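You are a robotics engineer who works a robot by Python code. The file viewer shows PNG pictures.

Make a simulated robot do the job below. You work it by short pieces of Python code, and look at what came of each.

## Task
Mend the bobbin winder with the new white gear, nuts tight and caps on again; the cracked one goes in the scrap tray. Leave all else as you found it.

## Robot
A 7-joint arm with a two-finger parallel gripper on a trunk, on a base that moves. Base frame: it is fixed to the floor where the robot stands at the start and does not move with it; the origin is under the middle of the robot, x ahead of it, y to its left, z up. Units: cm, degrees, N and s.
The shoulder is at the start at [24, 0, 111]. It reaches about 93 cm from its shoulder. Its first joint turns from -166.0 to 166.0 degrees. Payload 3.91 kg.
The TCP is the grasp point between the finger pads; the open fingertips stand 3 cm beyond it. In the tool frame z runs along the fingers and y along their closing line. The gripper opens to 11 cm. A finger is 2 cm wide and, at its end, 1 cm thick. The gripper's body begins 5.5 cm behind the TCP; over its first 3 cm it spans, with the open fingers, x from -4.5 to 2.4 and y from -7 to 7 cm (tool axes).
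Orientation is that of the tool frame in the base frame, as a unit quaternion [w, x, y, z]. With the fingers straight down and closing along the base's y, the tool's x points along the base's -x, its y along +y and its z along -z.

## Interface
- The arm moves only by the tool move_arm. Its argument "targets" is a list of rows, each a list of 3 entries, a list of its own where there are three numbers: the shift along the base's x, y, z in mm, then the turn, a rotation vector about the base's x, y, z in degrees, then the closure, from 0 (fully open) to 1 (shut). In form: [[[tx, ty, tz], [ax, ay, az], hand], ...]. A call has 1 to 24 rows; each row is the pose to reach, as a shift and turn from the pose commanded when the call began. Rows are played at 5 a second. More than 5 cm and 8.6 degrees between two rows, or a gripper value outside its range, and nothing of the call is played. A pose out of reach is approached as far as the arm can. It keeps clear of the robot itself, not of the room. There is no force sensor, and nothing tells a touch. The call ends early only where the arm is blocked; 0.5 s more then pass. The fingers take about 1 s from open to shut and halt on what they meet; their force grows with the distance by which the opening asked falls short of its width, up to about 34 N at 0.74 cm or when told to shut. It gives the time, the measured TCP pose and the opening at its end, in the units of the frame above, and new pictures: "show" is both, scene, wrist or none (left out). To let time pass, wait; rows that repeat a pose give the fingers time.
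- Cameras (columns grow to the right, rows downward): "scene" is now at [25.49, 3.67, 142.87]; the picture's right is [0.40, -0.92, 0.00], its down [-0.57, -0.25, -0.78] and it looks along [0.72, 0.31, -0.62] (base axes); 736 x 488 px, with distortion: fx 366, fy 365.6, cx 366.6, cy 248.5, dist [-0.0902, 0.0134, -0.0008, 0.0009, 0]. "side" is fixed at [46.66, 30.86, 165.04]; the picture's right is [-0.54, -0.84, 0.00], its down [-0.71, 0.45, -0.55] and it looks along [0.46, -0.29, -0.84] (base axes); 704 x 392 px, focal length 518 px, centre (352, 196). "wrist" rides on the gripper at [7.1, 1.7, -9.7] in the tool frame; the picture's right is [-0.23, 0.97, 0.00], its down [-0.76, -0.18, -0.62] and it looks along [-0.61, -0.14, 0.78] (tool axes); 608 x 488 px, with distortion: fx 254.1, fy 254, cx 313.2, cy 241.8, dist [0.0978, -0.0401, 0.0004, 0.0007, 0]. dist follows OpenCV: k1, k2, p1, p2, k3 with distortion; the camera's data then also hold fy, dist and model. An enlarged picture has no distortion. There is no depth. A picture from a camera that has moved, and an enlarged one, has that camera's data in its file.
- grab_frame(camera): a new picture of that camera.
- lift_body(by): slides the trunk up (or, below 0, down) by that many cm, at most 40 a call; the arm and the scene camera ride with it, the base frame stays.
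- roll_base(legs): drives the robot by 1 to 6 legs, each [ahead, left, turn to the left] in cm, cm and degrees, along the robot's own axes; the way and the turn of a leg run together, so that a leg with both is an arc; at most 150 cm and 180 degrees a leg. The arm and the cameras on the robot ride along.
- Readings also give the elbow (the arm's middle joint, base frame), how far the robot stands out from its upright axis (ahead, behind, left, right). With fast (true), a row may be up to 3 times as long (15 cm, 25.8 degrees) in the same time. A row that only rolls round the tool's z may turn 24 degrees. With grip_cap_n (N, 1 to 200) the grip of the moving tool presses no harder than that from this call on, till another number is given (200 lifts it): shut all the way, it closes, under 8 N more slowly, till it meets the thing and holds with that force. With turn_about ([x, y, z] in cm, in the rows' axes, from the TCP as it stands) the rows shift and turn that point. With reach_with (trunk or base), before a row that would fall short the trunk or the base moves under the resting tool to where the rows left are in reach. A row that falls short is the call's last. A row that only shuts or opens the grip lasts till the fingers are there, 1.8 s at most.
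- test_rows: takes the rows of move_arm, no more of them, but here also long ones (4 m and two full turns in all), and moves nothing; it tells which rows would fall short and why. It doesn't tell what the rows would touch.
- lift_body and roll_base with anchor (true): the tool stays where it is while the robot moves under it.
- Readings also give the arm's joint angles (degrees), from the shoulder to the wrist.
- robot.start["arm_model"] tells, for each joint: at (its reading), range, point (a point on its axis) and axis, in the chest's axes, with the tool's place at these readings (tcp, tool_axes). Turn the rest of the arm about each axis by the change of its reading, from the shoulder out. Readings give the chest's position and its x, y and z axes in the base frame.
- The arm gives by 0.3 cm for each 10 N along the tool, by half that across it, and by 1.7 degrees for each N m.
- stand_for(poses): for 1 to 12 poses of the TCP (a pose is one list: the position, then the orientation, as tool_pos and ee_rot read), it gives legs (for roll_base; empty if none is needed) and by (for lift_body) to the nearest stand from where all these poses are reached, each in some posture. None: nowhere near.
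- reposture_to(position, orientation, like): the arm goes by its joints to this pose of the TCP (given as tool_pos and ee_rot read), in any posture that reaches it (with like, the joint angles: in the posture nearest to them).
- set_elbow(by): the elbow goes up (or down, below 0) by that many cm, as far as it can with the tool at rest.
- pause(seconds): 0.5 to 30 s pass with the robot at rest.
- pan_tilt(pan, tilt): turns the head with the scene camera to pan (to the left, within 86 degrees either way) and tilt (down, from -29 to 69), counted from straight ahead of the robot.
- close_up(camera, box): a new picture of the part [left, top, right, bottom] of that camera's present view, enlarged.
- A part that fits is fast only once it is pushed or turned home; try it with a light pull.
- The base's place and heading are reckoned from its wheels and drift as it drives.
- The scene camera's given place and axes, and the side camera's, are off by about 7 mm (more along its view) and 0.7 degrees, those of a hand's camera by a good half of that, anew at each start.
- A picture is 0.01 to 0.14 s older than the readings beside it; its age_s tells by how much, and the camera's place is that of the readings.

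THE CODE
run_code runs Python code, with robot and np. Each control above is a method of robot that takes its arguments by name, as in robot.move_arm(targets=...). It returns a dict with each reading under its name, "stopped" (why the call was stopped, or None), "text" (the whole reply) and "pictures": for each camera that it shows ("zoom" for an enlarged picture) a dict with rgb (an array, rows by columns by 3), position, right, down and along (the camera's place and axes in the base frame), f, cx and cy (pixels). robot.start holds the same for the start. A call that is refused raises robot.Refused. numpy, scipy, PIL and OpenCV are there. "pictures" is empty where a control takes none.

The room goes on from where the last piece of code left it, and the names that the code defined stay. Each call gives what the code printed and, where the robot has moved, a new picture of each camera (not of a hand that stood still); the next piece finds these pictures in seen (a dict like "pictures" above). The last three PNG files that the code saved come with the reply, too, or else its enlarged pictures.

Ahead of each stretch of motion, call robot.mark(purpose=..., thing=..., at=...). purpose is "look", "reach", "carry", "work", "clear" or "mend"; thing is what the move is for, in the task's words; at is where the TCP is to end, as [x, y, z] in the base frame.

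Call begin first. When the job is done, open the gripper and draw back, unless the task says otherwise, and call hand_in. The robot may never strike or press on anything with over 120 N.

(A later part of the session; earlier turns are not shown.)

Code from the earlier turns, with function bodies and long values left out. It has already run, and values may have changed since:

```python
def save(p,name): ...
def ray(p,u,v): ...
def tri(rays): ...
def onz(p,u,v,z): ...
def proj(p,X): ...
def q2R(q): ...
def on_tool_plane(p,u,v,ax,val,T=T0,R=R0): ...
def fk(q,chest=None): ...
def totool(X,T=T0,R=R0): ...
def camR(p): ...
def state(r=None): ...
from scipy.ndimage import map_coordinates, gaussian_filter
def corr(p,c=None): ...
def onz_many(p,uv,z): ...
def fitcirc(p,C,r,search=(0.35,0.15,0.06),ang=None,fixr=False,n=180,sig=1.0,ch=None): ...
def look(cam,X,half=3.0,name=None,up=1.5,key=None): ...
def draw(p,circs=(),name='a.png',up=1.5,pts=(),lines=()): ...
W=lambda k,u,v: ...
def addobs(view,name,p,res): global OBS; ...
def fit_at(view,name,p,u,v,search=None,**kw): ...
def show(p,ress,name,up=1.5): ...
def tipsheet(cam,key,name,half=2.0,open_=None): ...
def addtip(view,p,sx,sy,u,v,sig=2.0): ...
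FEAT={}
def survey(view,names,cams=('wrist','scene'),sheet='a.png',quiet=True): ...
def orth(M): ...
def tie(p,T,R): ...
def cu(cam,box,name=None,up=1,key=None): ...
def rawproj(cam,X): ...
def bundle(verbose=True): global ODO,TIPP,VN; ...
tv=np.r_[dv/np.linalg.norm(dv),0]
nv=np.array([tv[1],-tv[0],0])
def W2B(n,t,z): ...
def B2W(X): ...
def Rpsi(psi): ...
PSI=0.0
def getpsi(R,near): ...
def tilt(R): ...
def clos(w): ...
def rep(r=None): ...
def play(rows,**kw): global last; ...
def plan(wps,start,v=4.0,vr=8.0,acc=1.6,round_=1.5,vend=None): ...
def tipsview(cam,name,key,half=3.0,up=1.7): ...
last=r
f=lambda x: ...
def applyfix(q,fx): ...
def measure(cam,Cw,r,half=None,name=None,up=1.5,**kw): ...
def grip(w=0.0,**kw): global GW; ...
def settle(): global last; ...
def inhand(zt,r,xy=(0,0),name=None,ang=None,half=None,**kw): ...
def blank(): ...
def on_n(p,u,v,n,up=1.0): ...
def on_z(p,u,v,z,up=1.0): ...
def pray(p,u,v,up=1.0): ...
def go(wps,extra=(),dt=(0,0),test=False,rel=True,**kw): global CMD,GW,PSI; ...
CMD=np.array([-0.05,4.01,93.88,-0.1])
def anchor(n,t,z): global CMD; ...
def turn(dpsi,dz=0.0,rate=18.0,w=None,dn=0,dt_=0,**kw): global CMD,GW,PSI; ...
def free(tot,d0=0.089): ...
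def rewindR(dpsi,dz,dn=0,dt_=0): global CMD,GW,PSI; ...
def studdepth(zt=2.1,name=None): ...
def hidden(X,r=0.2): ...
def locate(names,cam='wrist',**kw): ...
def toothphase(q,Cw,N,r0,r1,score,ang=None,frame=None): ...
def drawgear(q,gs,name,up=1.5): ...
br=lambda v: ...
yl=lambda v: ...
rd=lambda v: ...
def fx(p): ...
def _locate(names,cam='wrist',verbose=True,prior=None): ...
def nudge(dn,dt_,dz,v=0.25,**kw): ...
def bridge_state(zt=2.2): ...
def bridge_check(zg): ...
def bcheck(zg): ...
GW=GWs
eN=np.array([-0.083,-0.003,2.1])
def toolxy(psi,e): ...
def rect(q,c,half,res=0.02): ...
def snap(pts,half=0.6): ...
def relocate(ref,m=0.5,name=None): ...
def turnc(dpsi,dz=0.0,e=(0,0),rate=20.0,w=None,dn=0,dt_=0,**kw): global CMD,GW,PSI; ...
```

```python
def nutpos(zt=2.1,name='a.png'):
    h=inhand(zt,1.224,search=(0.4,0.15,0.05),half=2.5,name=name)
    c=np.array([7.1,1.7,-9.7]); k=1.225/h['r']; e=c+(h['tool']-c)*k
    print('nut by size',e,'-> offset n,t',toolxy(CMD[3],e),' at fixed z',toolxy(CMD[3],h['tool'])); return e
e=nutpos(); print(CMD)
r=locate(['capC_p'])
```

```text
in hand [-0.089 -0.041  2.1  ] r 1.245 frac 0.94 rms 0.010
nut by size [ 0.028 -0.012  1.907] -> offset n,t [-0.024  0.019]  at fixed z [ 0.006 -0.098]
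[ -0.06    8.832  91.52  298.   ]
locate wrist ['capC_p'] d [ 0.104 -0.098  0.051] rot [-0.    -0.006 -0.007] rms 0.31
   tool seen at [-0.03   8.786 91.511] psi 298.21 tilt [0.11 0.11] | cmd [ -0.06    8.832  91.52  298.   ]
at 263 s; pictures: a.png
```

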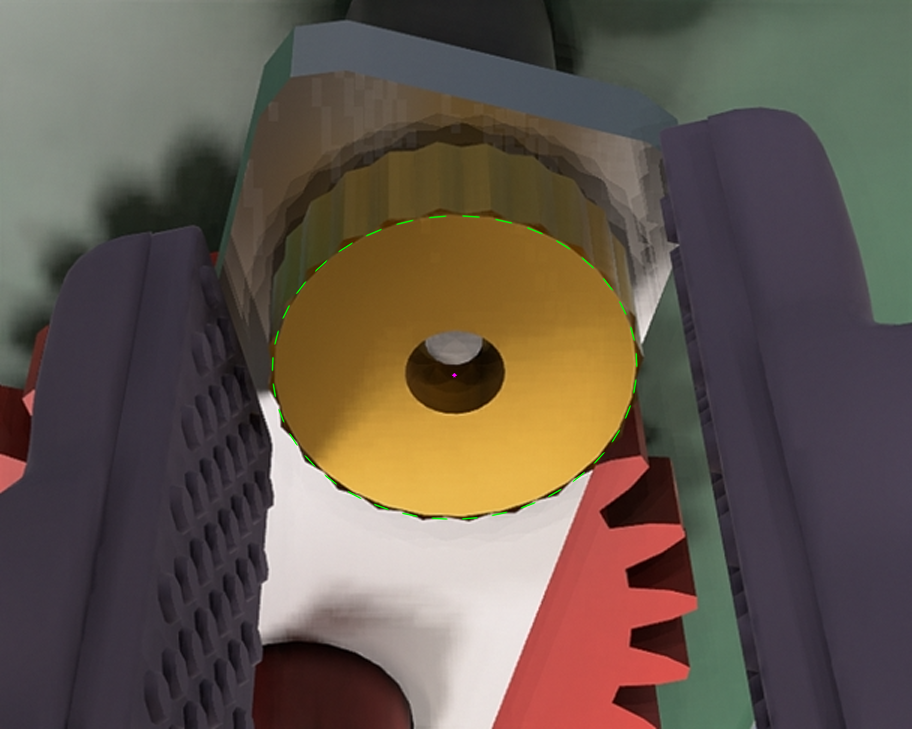

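```python
for k in range(3):
    grip(0)
    turn(-315,-0.10,rate=22)
    h,dep=studdepth(zt=2.05,name='a.png'); ex=0.405-0.0875*(k+1); print('expected %.3f'%ex)
    if abs(dep-ex)>0.04 or k==2 or last['stopped']: break
    grip(3.1); turn(315,0.012,rate=23.5)
print(CMD)
```

```text
t=263.8 W [-0.156  8.88  91.46 ] psi 297.82 tilt [0.16 0.02] w 2.21 j [-74.7, 109.9, 83.8, 114.6, 69.4, 87.1, -157.6] trunk -51.5 
16 rows; t=267.4 W [-0.063  8.842 91.52 ] psi -17.22 tilt [0. 0.] w 2.2 j [-72.4, 97.8, 76.3, 114.4, 77.1, 99.1, 153.9] trunk -51.5 
in hand [-0.052 -0.001  2.05 ] r 0.338 frac 1.00 rms 0.002
stud top below nut top 0.320 (edge 99.5)
expected 0.318
t=268.2 W [ 0.063  8.773 91.41 ] psi -17.34 tilt [0. 0.] w 3.06 j [-72.3, 97.8, 76.4, 114.3, 77.2, 99.0, 154.1] trunk -51.5 
15 rows; t=271.6 W [ 0.167  8.878 91.24 ] psi 298.29 tilt [0.23 0.11] w 3.06 j [-74.8, 112.4, 86.0, 114.5, 68.0, 84.2, -157.0] trunk -51.5 
t=272.6 W [-0.1    8.821 91.45 ] psi 298.18 tilt [-0.07 -0.09] w 2.18 j [-74.8, 112.4, 86.0, 114.6, 67.9, 84.3, -156.9] trunk -51.5 
16 rows; t=276.6 W [-0.028  8.821 91.16 ] psi -16.99 tilt [ 0.11 -0.03] w 2.18 j [-72.3, 96.2, 76.2, 114.8, 78.5, 99.7, 153.5] trunk -51.5 
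in hand [-0.14  -0.022  2.05 ] r 0.342 frac 1.00 rms 0.002
stud top below nut top 0.225 (edge 101.9)
expected 0.230
t=278.0 W [-0.117  8.837 91.31 ] psi -16.99 tilt [ 0.11 -0.03] w 3.07 j [-72.2, 96.2, 76.2, 114.7, 78.4, 99.7, 153.5] trunk -51.5 
15 rows; t=281.6 W [ 0.052  8.807 91.28 ] psi 298.29 tilt [0.16 0.02] w 3.07 j [-74.6, 110.5, 84.8, 114.6, 69.3, 86.0, -157.8] trunk -51.5 
t=282.3 W [-0.088  8.828 91.38 ] psi 297.78 tilt [-0.02  0.16] w 2.21 j [-74.6, 110.5, 84.8, 114.6, 69.2, 86.1, -157.3] trunk -51.5 
16 rows; t=285.9 W [ 0.012  8.882 91.25 ] psi -17.11 tilt [ 0.15 -0.29] w 2.21 j [-72.1, 95.7, 75.6, 114.6, 78.7, 100.4, 153.5] trunk -51.5 
in hand [-0.043 -0.011  2.05 ] r 0.339 frac 1.00 rms 0.002
stud top below nut top 0.140 (edge 109.1)
expected 0.143
[ -0.06    8.832  91.244 -17.   ]
at 286 s; pictures: scene, wrist, side, a.png
```

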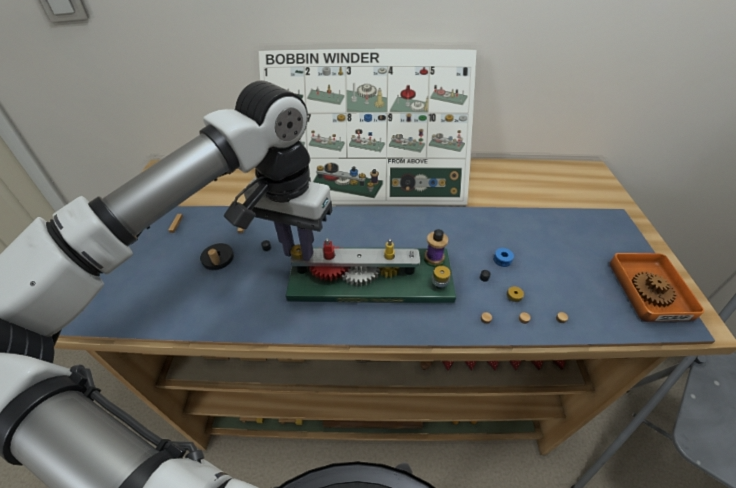

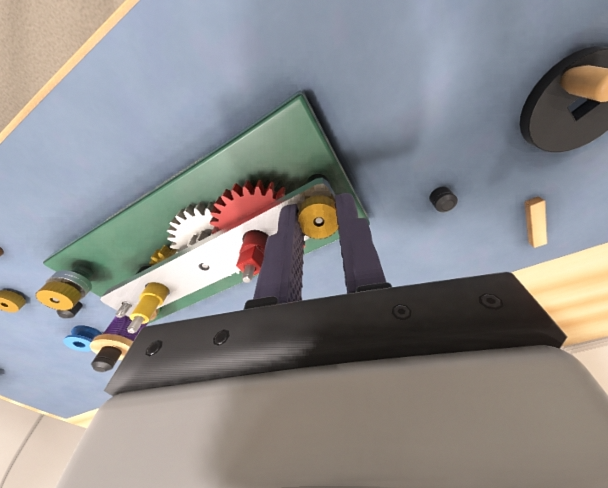

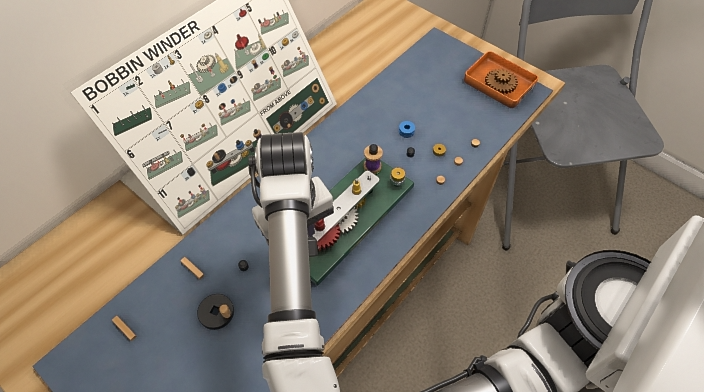

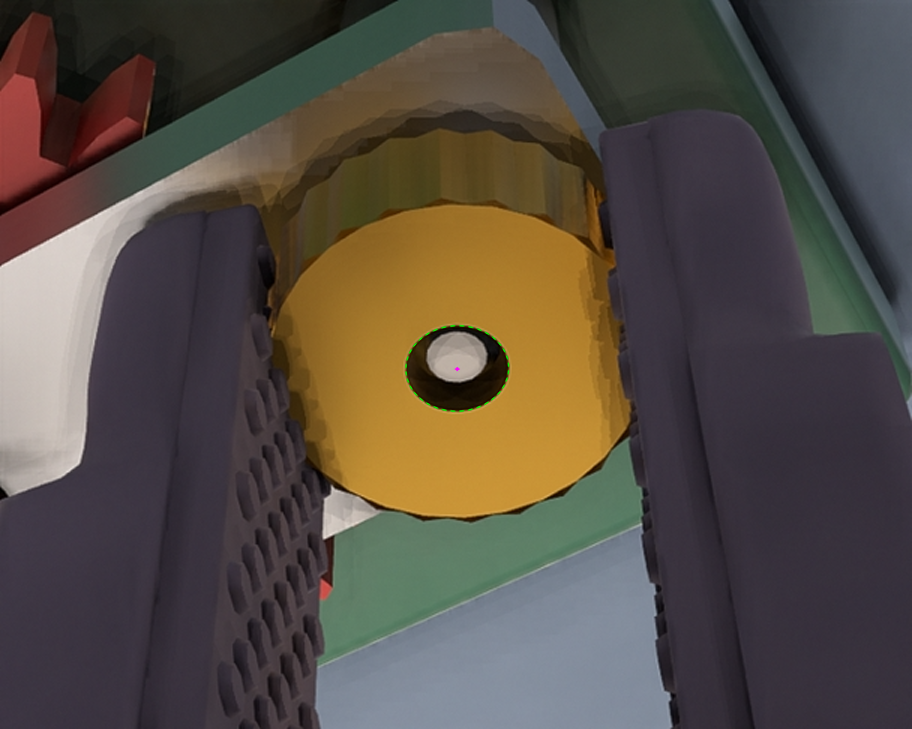

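```python
def knurl(zt=2.05,name='a.png'):
    h,dep=studdepth(zt=zt,name=name); q=h['q']; C=h['C']; img=q['rgb'].astype(float).sum(2)
    v=C[:2]-q['position'][:2]; a0=np.arctan2(v[1],v[0]); out=[]
    for off,rs in((0,(1.22,1.24,1.26)),(180,(1.22,1.24,1.26))):
        a=np.radians(np.arange(-45,45,0.5)+off); s=0
        for r in rs:
            uv=proj(q,C+np.stack([r*np.cos(a+a0),r*np.sin(a+a0),0*a],1)); g=map_coordinates(img,[uv[:,1],uv[:,0]],order=1)
            s=s+((g-g.mean())*np.hanning(len(a))*np.exp(-24j*a)).mean()
        out.append((round(np.degrees(np.angle(s))/24,2),round(abs(s),1)))
    print('knurl phase (deg, strength)',out,'width',last['grip_width']); return dep
def basecheck():
    locate(['d1','d2','d3','bob_p','capB_p','nutR_p'],'scene',verbose=False)
    for n in ['nutT','spool','pinB']:
        f=FEAT[n]; measure('scene',tuple(B2W(f[:3])),f[3],search=(0.3,0.1,0.05),fixr=True); print('      was',B2W(f[:3]))
grip(3.1); turn(315,0.012,rate=23.5); grip(0)
turn(-150,-0.05,rate=20)
knurl(); basecheck()
```

```text
t=286.6 W [ 0.014  8.892 91.25 ] psi -17.22 tilt [ 0.15 -0.29] w 3.1 j [-72.0, 95.7, 75.6, 114.6, 78.7, 100.4, 153.6] trunk -51.5 
15 rows; t=290.0 W [-0.001  8.875 91.25 ] psi 298.29 tilt [-0.07 -0.09] w 3.1 j [-74.7, 111.4, 85.3, 114.5, 68.5, 85.3, -157.4] trunk -51.5 
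t=290.8 W [-0.016  8.859 91.27 ] psi 298.29 tilt [-0.07 -0.09] w 2.18 j [-74.7, 111.4, 85.3, 114.6, 68.5, 85.3, -157.3] trunk -51.5 
9 rows; t=293.0 W [-0.085  9.015 91.26 ] psi 147.84 tilt [0.05 0.1 ] w 2.18 j [-72.9, 99.5, 77.7, 114.6, 76.3, 97.1, -10.7] trunk -51.5 
in hand [-0.038 -0.01   2.05 ] r 0.340 frac 1.00 rms 0.002
stud top below nut top 0.100 (edge 52.2)
knurl phase (deg, strength) [(np.float64(4.9), np.float64(52.7)), (np.float64(5.19), np.float64(11.1))] width 2.18
scene circle [ -3.152 -13.684  87.786] r 1.227 frac 0.99 rms 0.007
      was [ -3.137 -13.686  87.786]
scene circle [  2.654 -13.486  89.291] r 1.694 frac 0.88 rms 0.009
      was [  2.662 -13.491  89.291]
scene circle [-0.085 -5.577 91.6  ] r 0.207 frac 0.94 rms 0.010
      was [-0.03 -5.58 91.6 ]
at 293 s; pictures: scene, wrist, side, a.png
```

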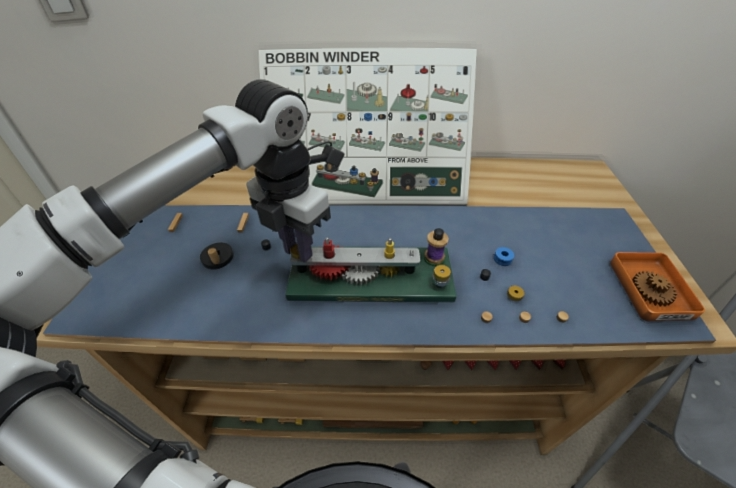

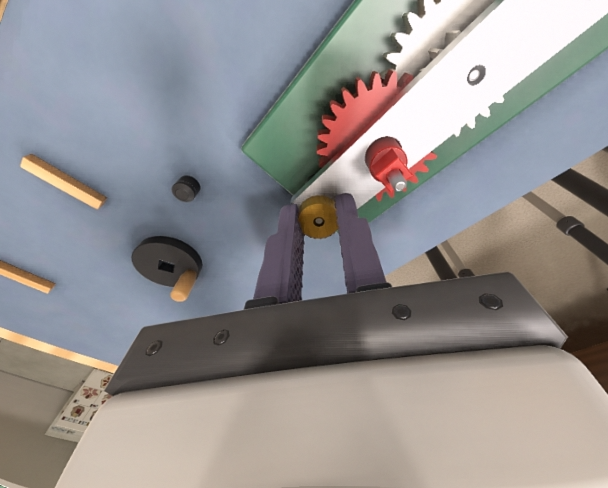

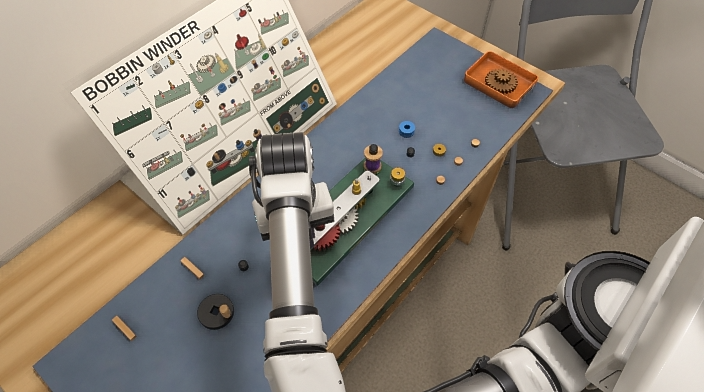

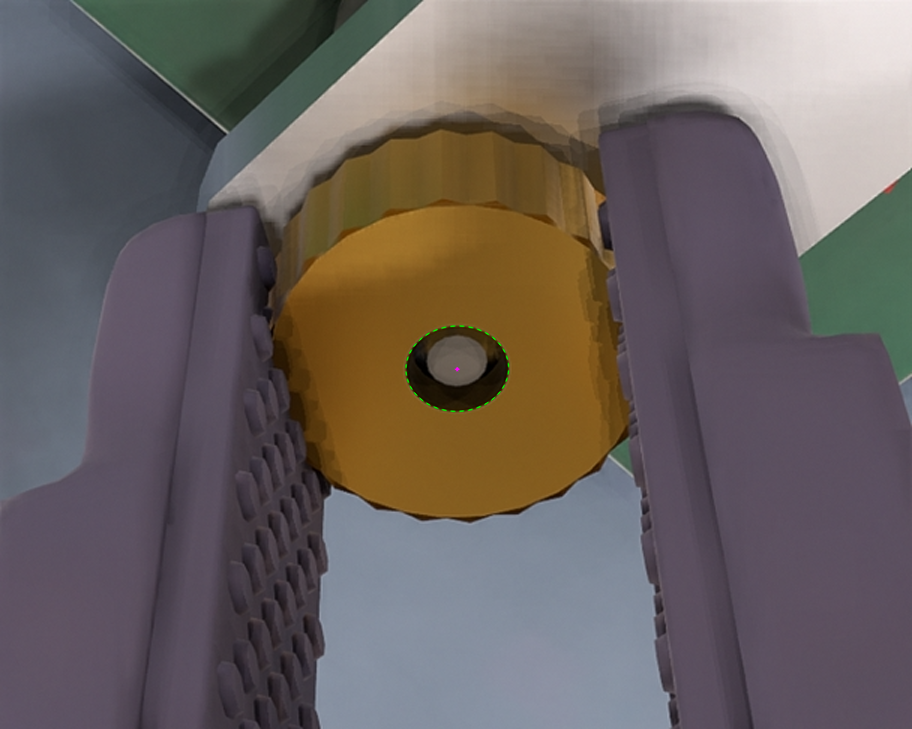

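```python
turn(-36,-0.01,rate=9)
knurl(); basecheck(); print(CMD)
```

```text
5 rows; t=294.3 W [-0.057  9.038 91.25 ] psi 111.92 tilt [-0.08  0.08] w 2.18 j [-72.9, 99.6, 78.0, 114.6, 76.2, 96.8, 25.4] trunk -51.5 
in hand [-0.039 -0.009  2.05 ] r 0.339 frac 1.00 rms 0.002
stud top below nut top 0.090 (edge 76.2)
knurl phase (deg, strength) [(np.float64(5.01), np.float64(37.2)), (np.float64(5.08), np.float64(22.4))] width 2.18
scene circle [ -3.146 -13.689  87.786] r 1.227 frac 0.99 rms 0.007
      was [ -3.137 -13.686  87.786]
scene circle [  2.66  -13.496  89.291] r 1.696 frac 0.86 rms 0.007
      was [  2.662 -13.491  89.291]
scene circle [-0.073 -5.586 91.6  ] r 0.207 frac 0.97 rms 0.010
      was [-0.03 -5.58 91.6 ]
[ -0.06    8.832  91.196 112.   ]
at 294 s; pictures: scene, wrist, side, a.png
```

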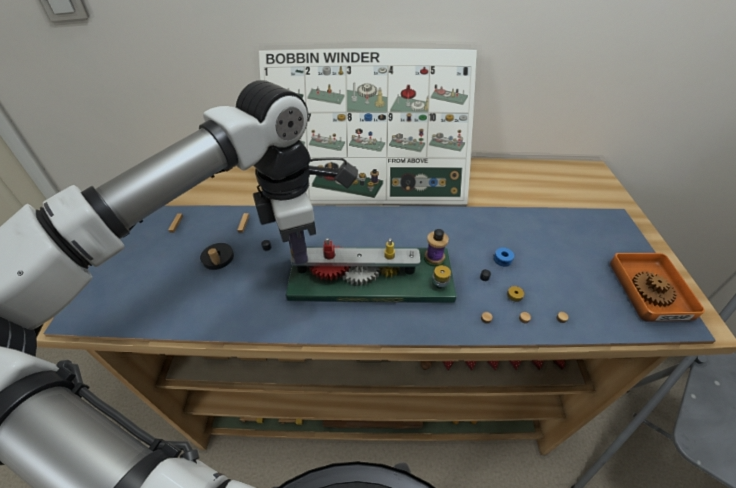

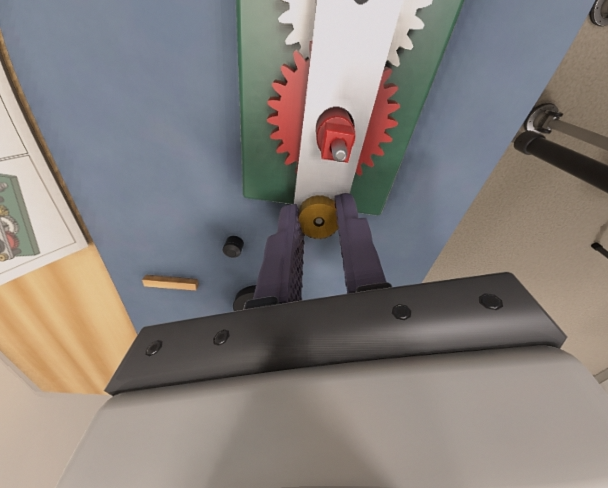

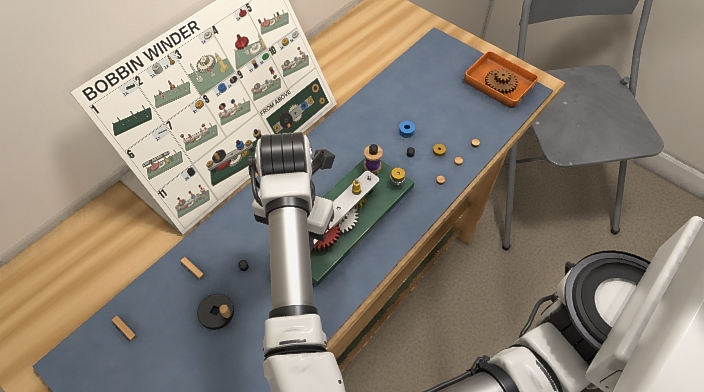

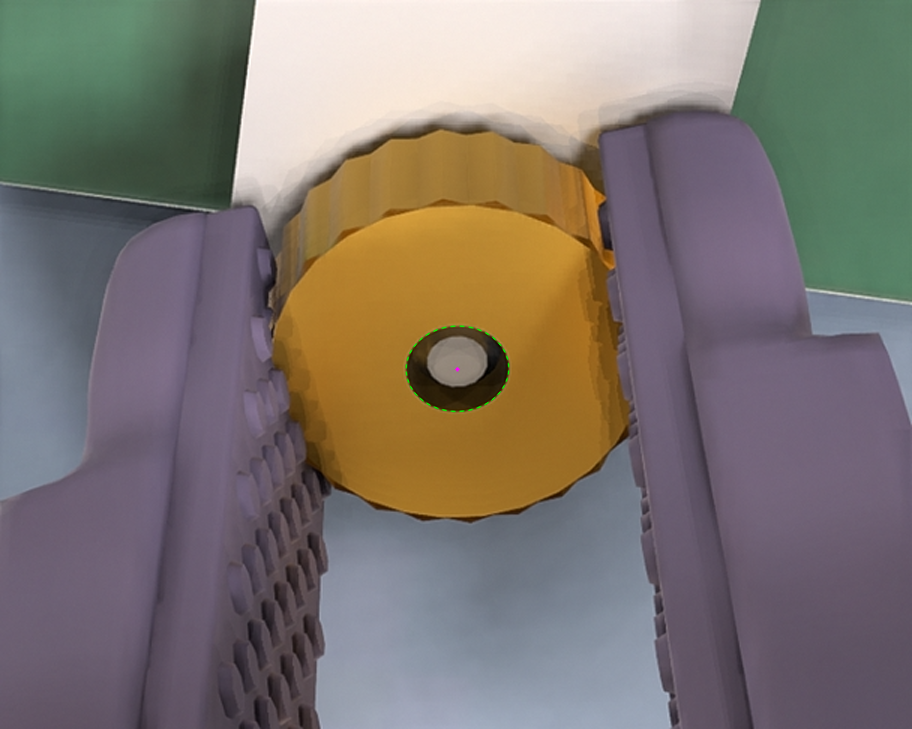

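```python
turn(-25,-0.005,rate=8)
knurl(); basecheck(); print(CMD)
```

```text
5 rows; t=295.5 W [ 0.031  8.772 91.2  ] psi 87.69 tilt [-0.13  0.19] w 2.18 j [-72.4, 97.8, 76.9, 114.5, 77.4, 98.7, 48.9] trunk -51.5 
in hand [-0.08  -0.007  2.05 ] r 0.340 frac 1.00 rms 0.002
stud top below nut top 0.085 (edge 77.4)
knurl phase (deg, strength) [(np.float64(2.72), np.float64(61.6)), (np.float64(2.81), np.float64(15.9))] width 2.18
scene circle [ -3.148 -13.689  87.786] r 1.225 frac 0.98 rms 0.007
      was [ -3.137 -13.686  87.786]
scene circle [  2.649 -13.498  89.291] r 1.694 frac 0.87 rms 0.008
      was [  2.662 -13.491  89.291]
scene circle [-0.089 -5.59  91.6  ] r 0.207 frac 0.96 rms 0.009
      was [-0.03 -5.58 91.6 ]
[-0.06   8.832 91.191 87.   ]
at 296 s; pictures: scene, wrist, side, a.png
```

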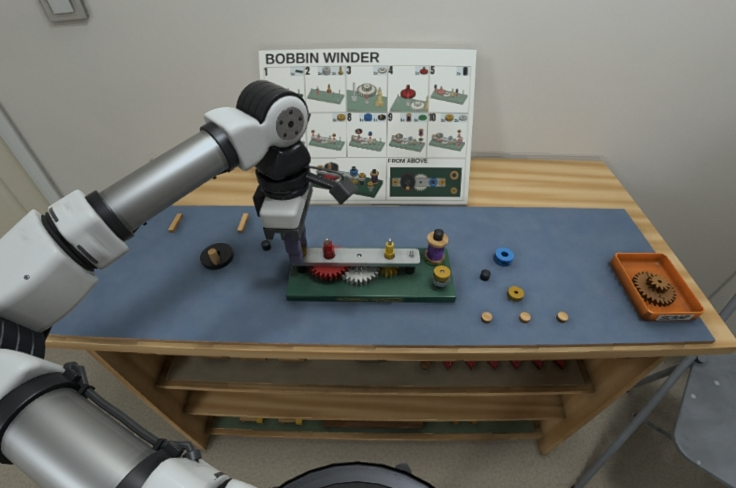

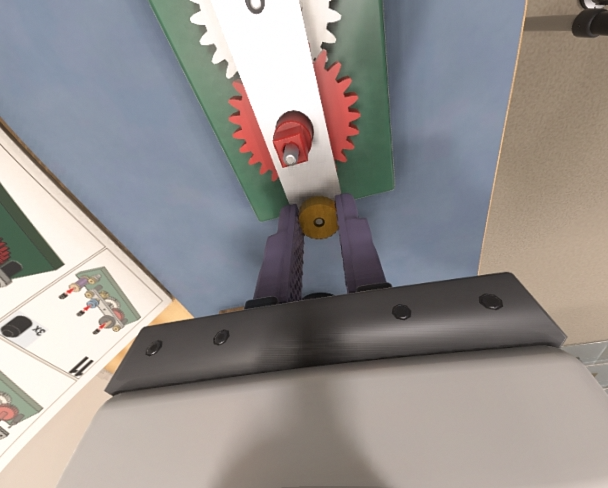

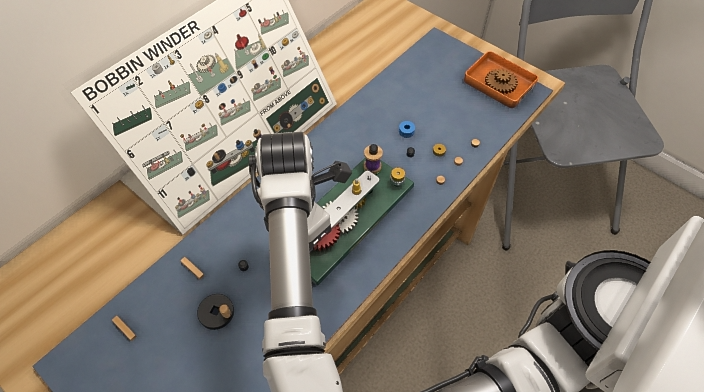

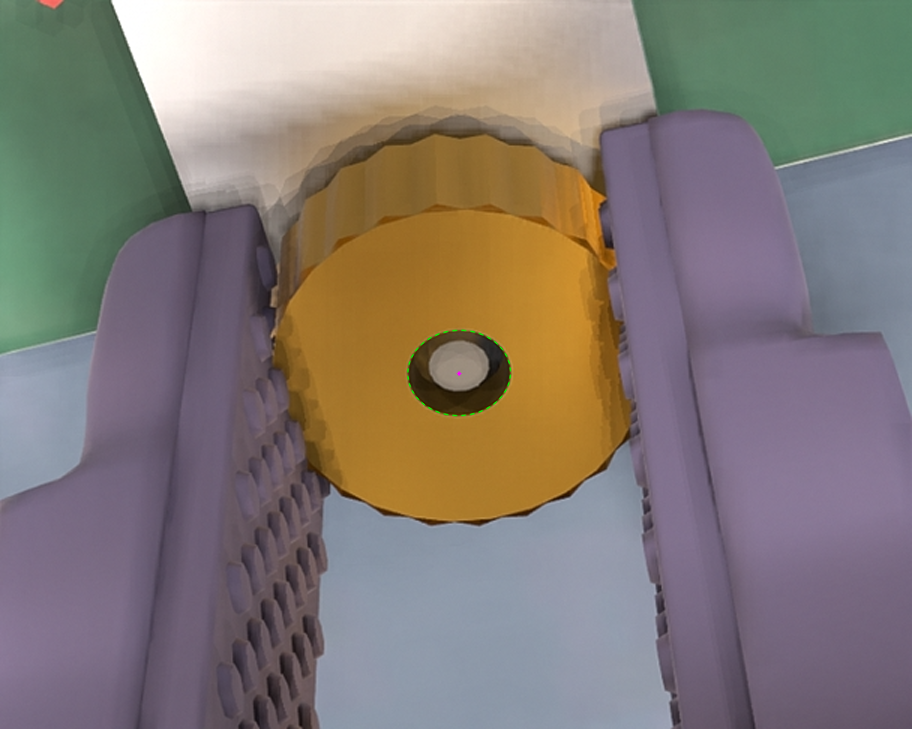

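```python
turn(-10,0,rate=5)
knurl(); basecheck(); print(CMD)
```

```text
3 rows; t=296.4 W [ 0.02   8.734 91.2  ] psi 78.09 tilt [-0.12  0.2 ] w 2.23 j [-72.2, 97.2, 76.5, 114.7, 77.9, 99.4, 58.4] trunk -51.5 
in hand [-0.112 -0.007  2.05 ] r 0.339 frac 1.00 rms 0.002
stud top below nut top 0.085 (edge 80.9)
knurl phase (deg, strength) [(np.float64(0.57), np.float64(52.3)), (np.float64(0.9), np.float64(10.7))] width 2.23
scene circle [ -3.144 -13.687  87.786] r 1.226 frac 0.99 rms 0.007
      was [ -3.137 -13.686  87.786]
scene circle [  2.669 -13.495  89.291] r 1.694 frac 0.88 rms 0.008
      was [  2.662 -13.491  89.291]
scene circle [-0.066 -5.583 91.6  ] r 0.207 frac 0.97 rms 0.010
      was [-0.03 -5.58 91.6 ]
[-0.06   8.832 91.191 77.   ]
at 296 s; pictures: scene, wrist, side, a.png
```

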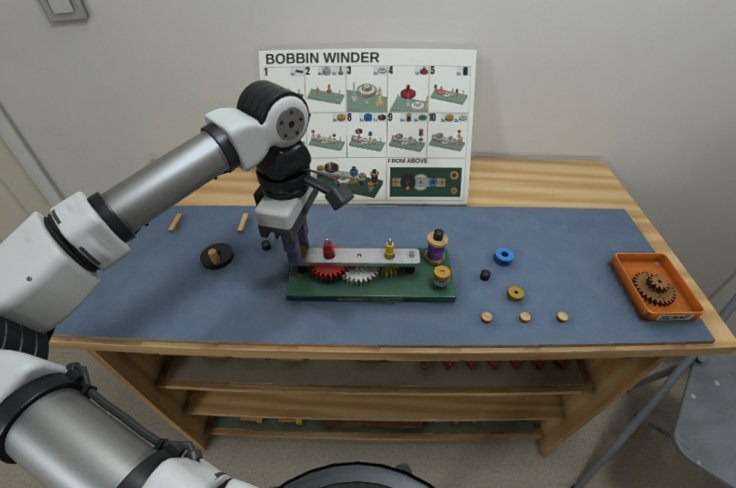

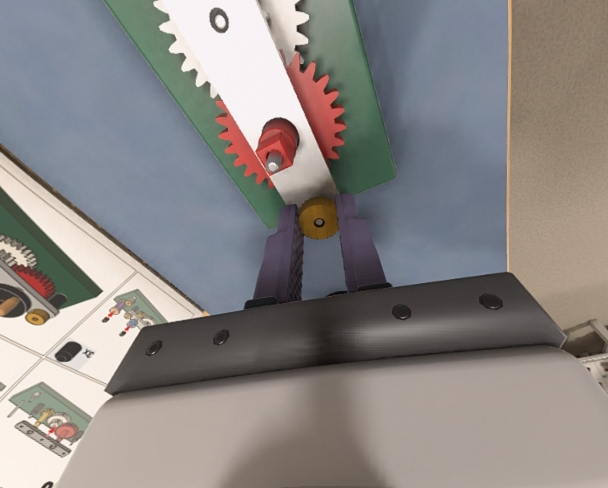

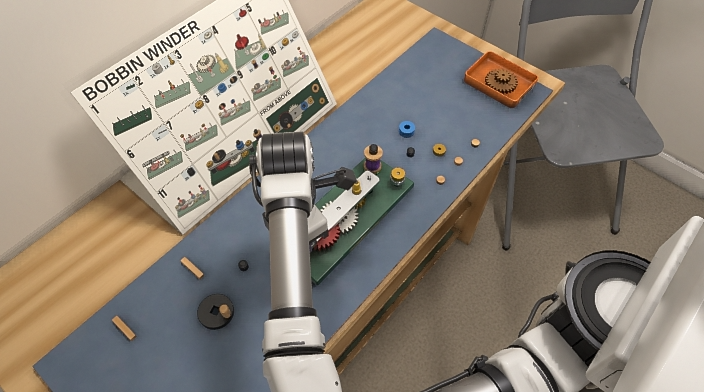

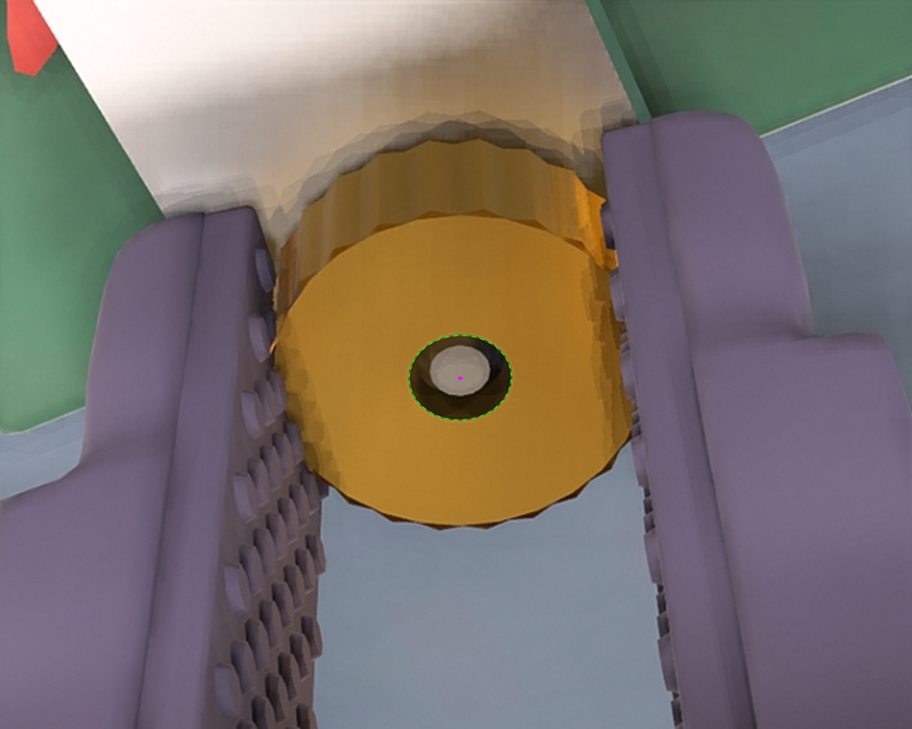

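```python
turn(-10,0,rate=5)
knurl(); basecheck(); print(CMD)
```

```text
3 rows; t=297.3 W [ 0.021  8.775 91.2  ] psi 67.55 tilt [-0.1  -0.05] w 2.32 j [-72.9, 99.2, 77.9, 114.7, 76.5, 96.9, 69.5] trunk -51.5 
in hand [-0.087 -0.012  2.05 ] r 0.340 frac 1.00 rms 0.002
stud top below nut top 0.085 (edge 94.0)
knurl phase (deg, strength) [(np.float64(4.95), np.float64(48.0)), (np.float64(5.31), np.float64(12.8))] width 2.32
scene circle [ -3.151 -13.686  87.786] r 1.225 frac 1.00 rms 0.007
      was [ -3.137 -13.686  87.786]
scene circle [  2.647 -13.495  89.291] r 1.694 frac 0.87 rms 0.007
      was [  2.662 -13.491  89.291]
scene circle [-0.071 -5.584 91.6  ] r 0.204 frac 0.93 rms 0.010
      was [-0.03 -5.58 91.6 ]
[-0.06   8.832 91.191 67.   ]
at 297 s; pictures: scene, wrist, side, a.png
```

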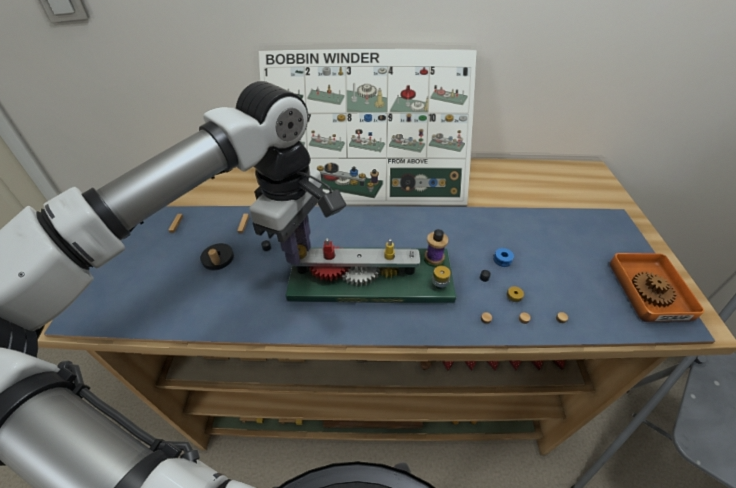

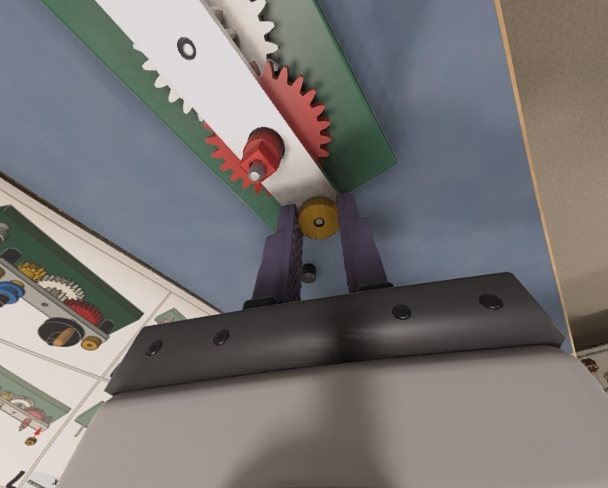

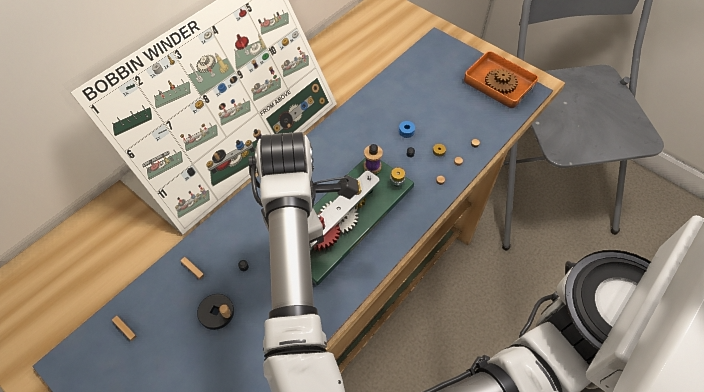

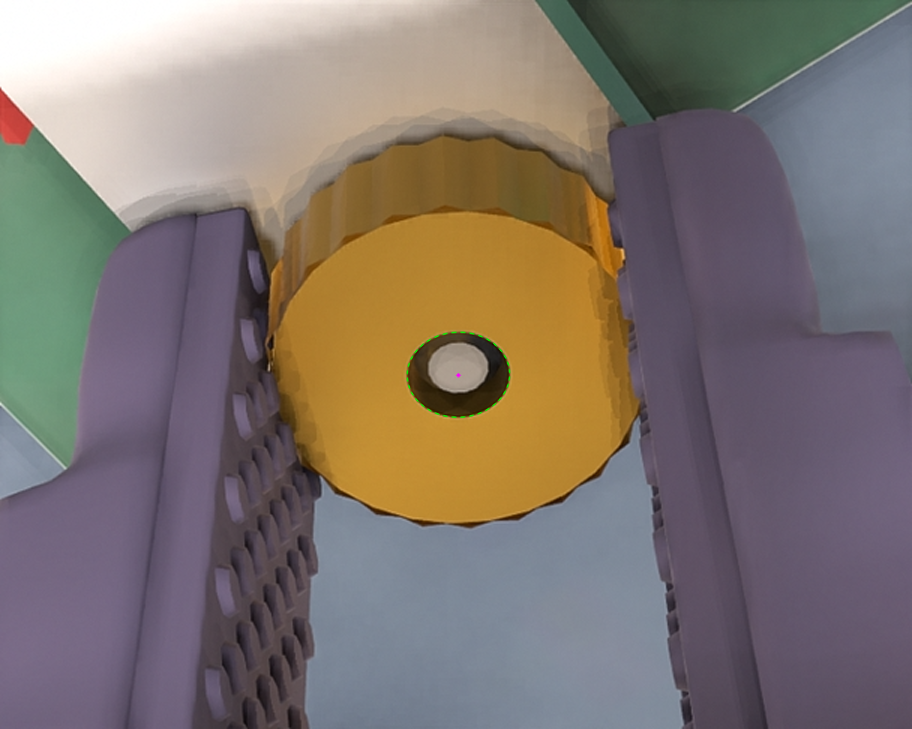

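```python
print([B2W(FEAT[k][:3]) for k in ('d1','d2','d3')])
measure('scene',(-4.2,-26.06,84.03),1.224,search=(0.4,0.1,0.05),half=2.0)
robot.mark(purpose='clear',thing='left nut',at=[float(x) for x in W2B(-0.06,8.83,96.3)])
grip(3.2)
robot.mark(purpose='reach',thing='right nut',at=[float(x) for x in W2B(-4.2,-26.06,86.1)])
go([(-0.06,8.83,96.5,70,3.4),(-4.2,-26.06,96.0,180,3.4),(-4.2,-26.06,87.8,202.5,3.4)],v=3.2,vr=8.4,round_=2.0)
blank()
```

```text
[array([ -8.542, -20.495,  83.606]), array([ -8.55 , -26.49 ,  83.629]), array([ -8.557, -32.489,  83.645])]
scene circle [ -4.206 -26.06   84.03 ] r 1.223 frac 0.99 rms 0.009
t=298.1 W [ 0.021  8.775 91.21 ] psi 66.98 tilt [0. 0.] w 3.2 j [-72.9, 99.2, 77.9, 114.7, 76.5, 97.0, 70.0] trunk -51.5 
21 rows; t=302.7 W [ -4.05  -26.057  87.66 ] psi 202.37 tilt [-0.01  0.11] w 3.41 j [-25.4, 107.1, 88.5, 113.5, 73.6, 84.6, -109.2] trunk -51.5
at 303 s; pictures: scene, wrist, side, z.png
```

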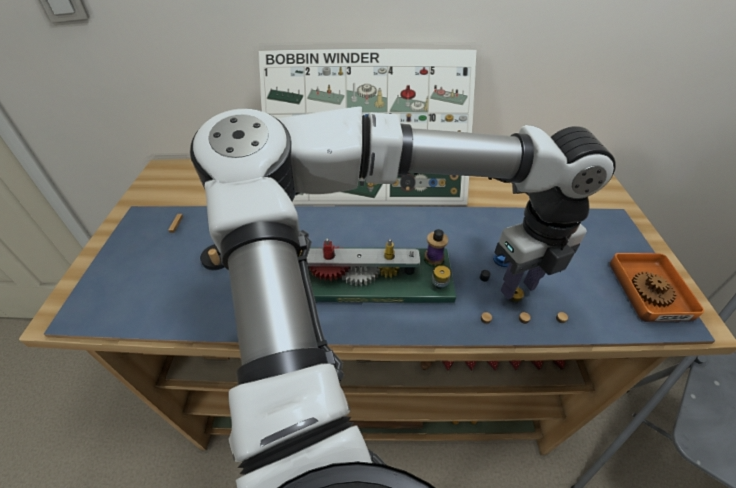

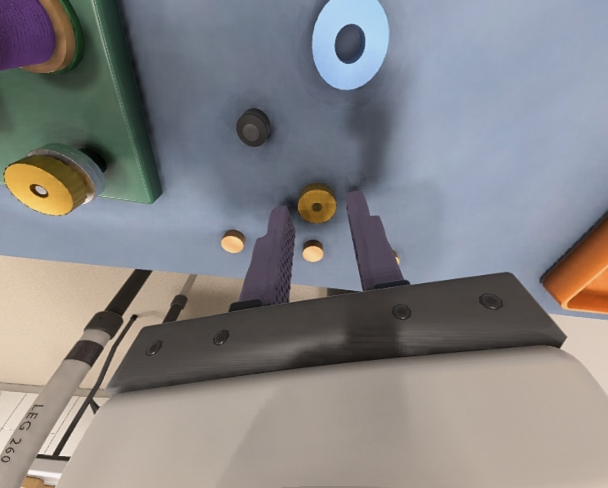

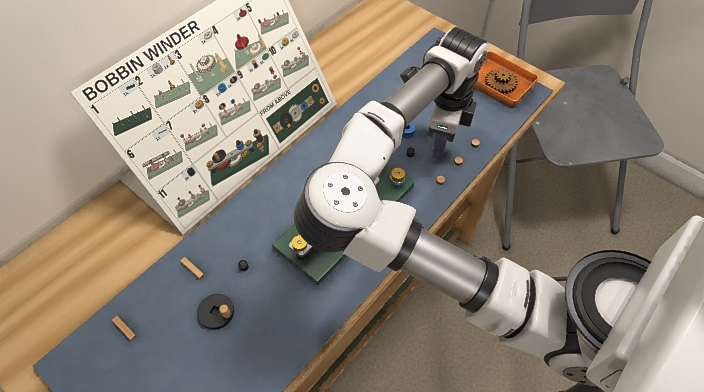

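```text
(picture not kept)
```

```python
r=locate(['nutR_p','capB_p','bob_p','d1','d2','d3','spool'])
e=nutpos(zt=B2W(r[0])[2]-84.03)
```

```text
locate wrist ['nutR_p', 'capB_p', 'bob_p', 'd1', 'd2'] d [-0.141 -0.103  0.013] rot [-0.027 -0.003 -0.01 ] rms 0.70
   tool seen at [ -4.19  -26.16   87.673] psi 202.25 tilt [0.   0.01] | cmd [ -4.2  -26.06  87.8  202.5 ]
in hand [ 0.033 -0.096  3.643] r 1.221 frac 0.98 rms 0.003
nut by size [ 0.009 -0.102  3.688] -> offset n,t [-0.03   0.098]  at fixed z [-0.006  0.101]
at 303 s; pictures: a.png
```

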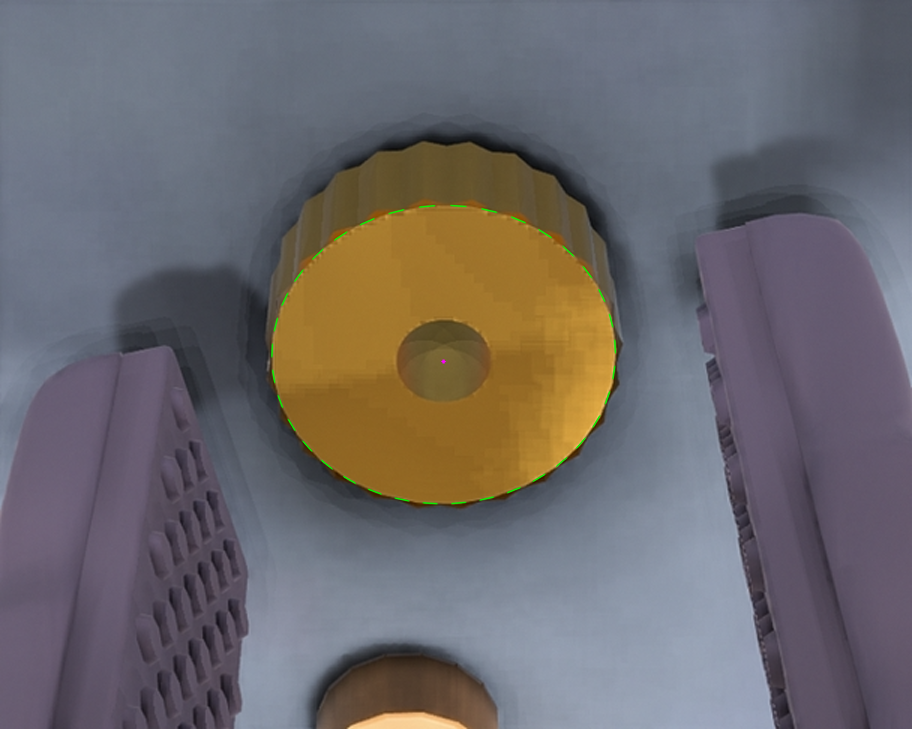

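```python
go([(-4.22,-25.98,86.22,202.5,3.0)],v=0.8)
grip(0)
```

```text
3 rows; t=303.9 W [ -4.098 -26.116  86.17 ] psi 202.37 tilt [-0.01  0.11] w 3.01 j [-25.3, 106.2, 90.1, 114.3, 75.2, 83.3, -109.7] trunk -51.5 
t=304.7 W [ -4.095 -26.106  86.15 ] psi 202.37 tilt [-0.01  0.11] w 2.21 j [-25.3, 106.2, 90.1, 114.3, 75.2, 83.3, -109.7] trunk -51.5
at 305 s; pictures: scene, wrist, side
```

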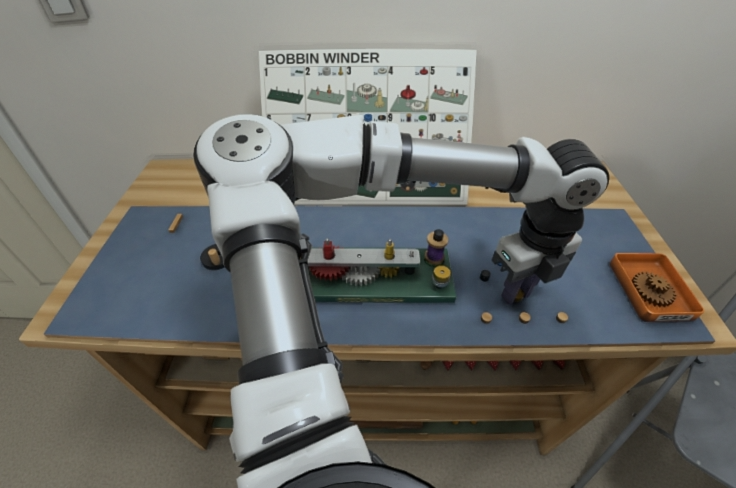

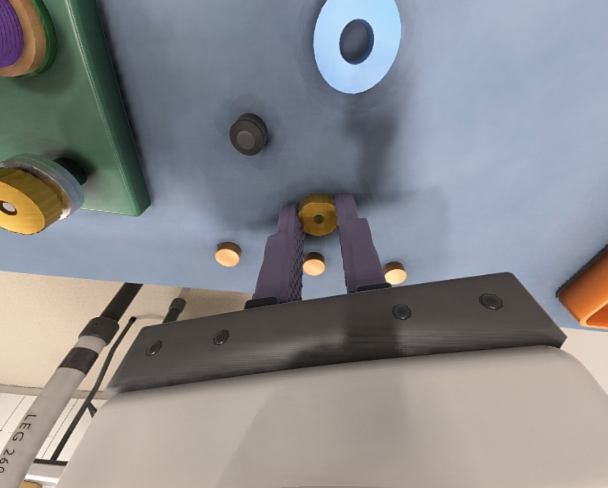

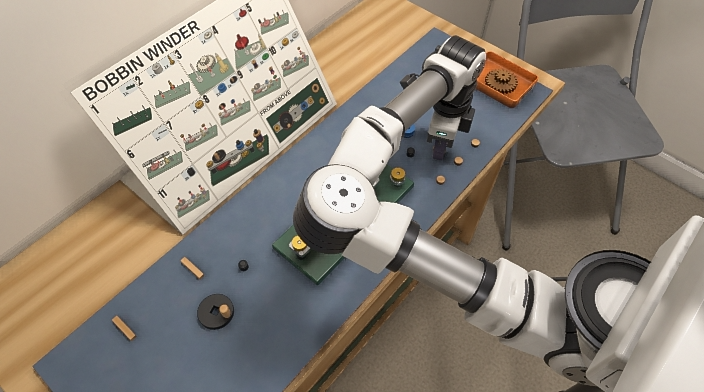

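```python
r=locate(['capB_p','bob_p','d1','d2','d3','spool','nutT'])
h=inhand(2.1,1.224,search=(0.4,0.15,0.05),name='a.png',half=2.5)
h=inhand(2.1,0.337,search=(0.3,0.06,0.04),half=2.0,ch=(1,1,0))
```

```text
drop bob_p 2.2
locate wrist ['d1', 'd2', 'nutT'] d [-0.164 -0.007  0.003] rot [-0.071  0.022 -0.064] rms 0.70
   tool seen at [ -4.26  -26.113  86.153] psi 202.24 tilt [-0.04 -0.03] | cmd [ -4.22 -25.98  86.22 202.5 ]
in hand [0.11  0.007 2.1  ] r 1.218 frac 0.80 rms 0.009
in hand [0.112 0.005 2.1  ] r 0.335 frac 1.00 rms 0.003
at 305 s; pictures: a.png
```

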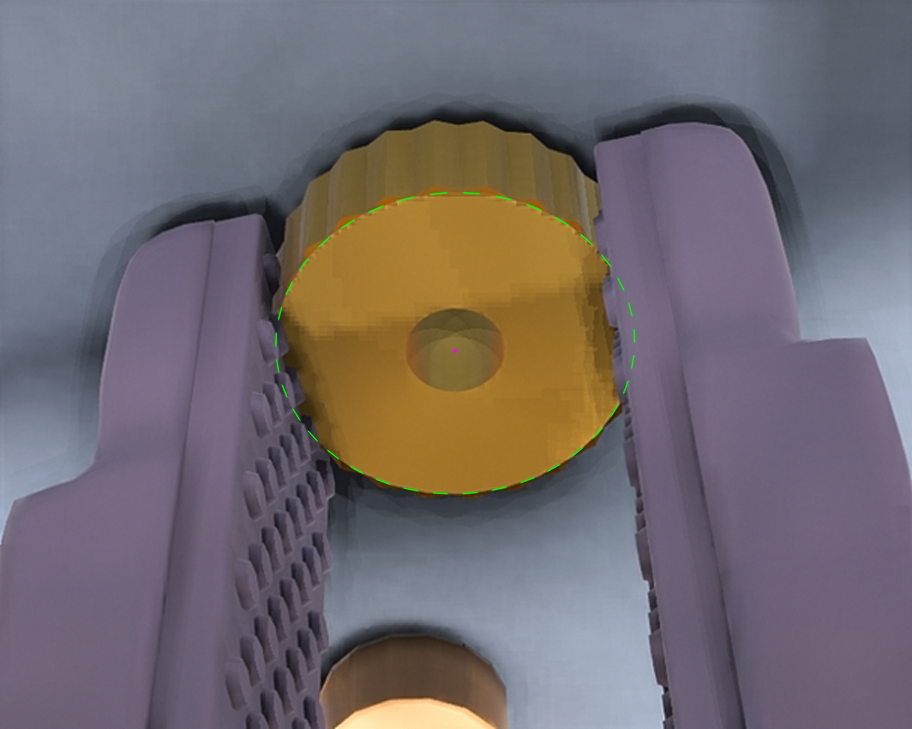

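```python
eN=np.array([0.08,-0.003,2.15])
o=toolxy(272,eN); tg=np.array([-0.031,-9.088])-o; print(tg)
robot.mark(purpose='carry',thing='right nut',at=[float(x) for x in W2B(tg[0],tg[1],91.7)])
go([(-4.22,-25.98,90.0,208,0),(-3.6,-23.0,96.6,228,0),(tg[0],tg[1],96.6,268,0),(tg[0],tg[1],95.4,272,0)],v=2.6,vr=8.4,round_=1.8)
```

```text
[-0.025 -9.168]
13 rows; t=307.7 W [-0.065 -9.225 95.5  ] psi 272.02 tilt [0. 0.] w 2.21 j [-51.8, 113.3, 79.8, 113.6, 64.7, 89.5, -155.2] trunk -51.5
at 308 s; pictures: scene, wrist, side
```

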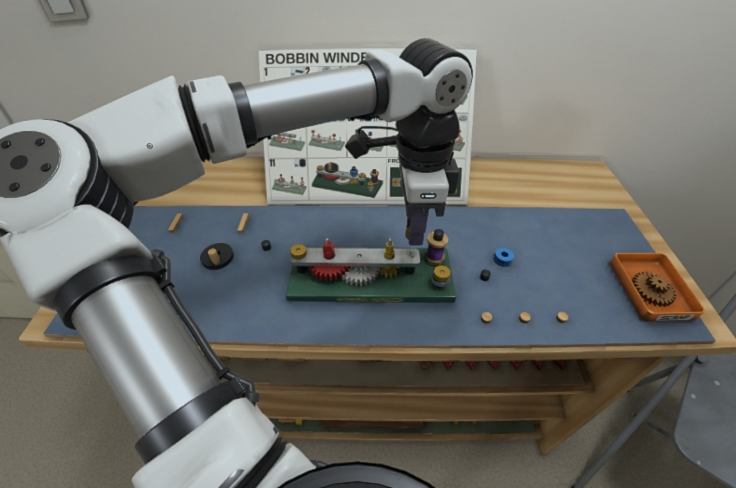

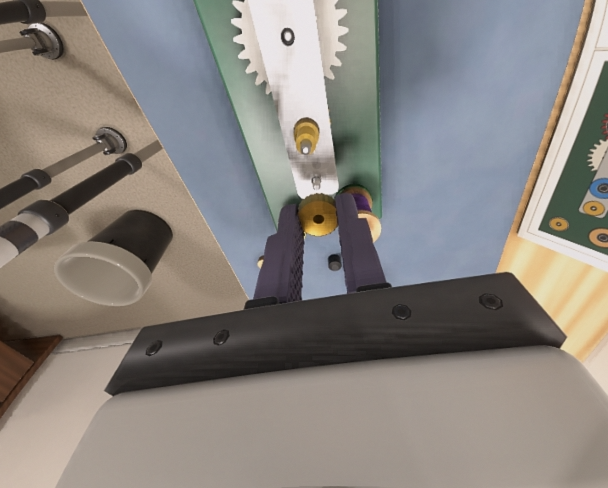

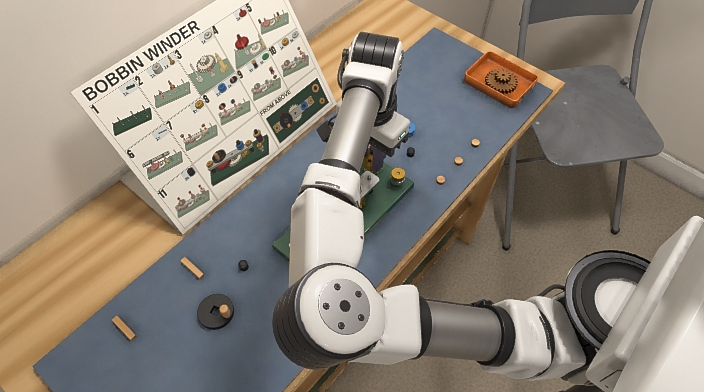

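```python
T,R=locate(['studR','pinB','nutT','spool','mid'])
h=inhand(2.15,0.337,search=(0.3,0.06,0.04),half=2.0,ch=(1,1,0))
print('nut hole',B2W(T+R@h['tool']),'bottom',B2W(T+R@(h['tool']+[0,0,1.2])))
m=measure('wrist',(-0.031,-9.088,89.08),0.199,search=(0.15,0.06,0.03),half=5,name='a.png')
```

```text
locate wrist ['studR', 'pinB', 'mid'] d [ 0.123  0.06  -0.062] rot [ 0.01  -0.011 -0.02 ] rms 0.70
   tool seen at [ 0.059 -9.165 95.438] psi 271.98 tilt [0.01 0.06] | cmd [ -0.025  -9.168  95.4   272.   ]
in hand [0.079 0.002 2.15 ] r 0.337 frac 1.00 rms 0.002
nut hole [ 0.059 -9.084 93.288] bottom [ 0.059 -9.082 92.088]
wrist circle [-0.015 -9.006 89.08 ] r 0.295 frac 0.91 rms 0.009 in tool [ 0.155 -0.07   6.358]
at 308 s; pictures: a.png
```

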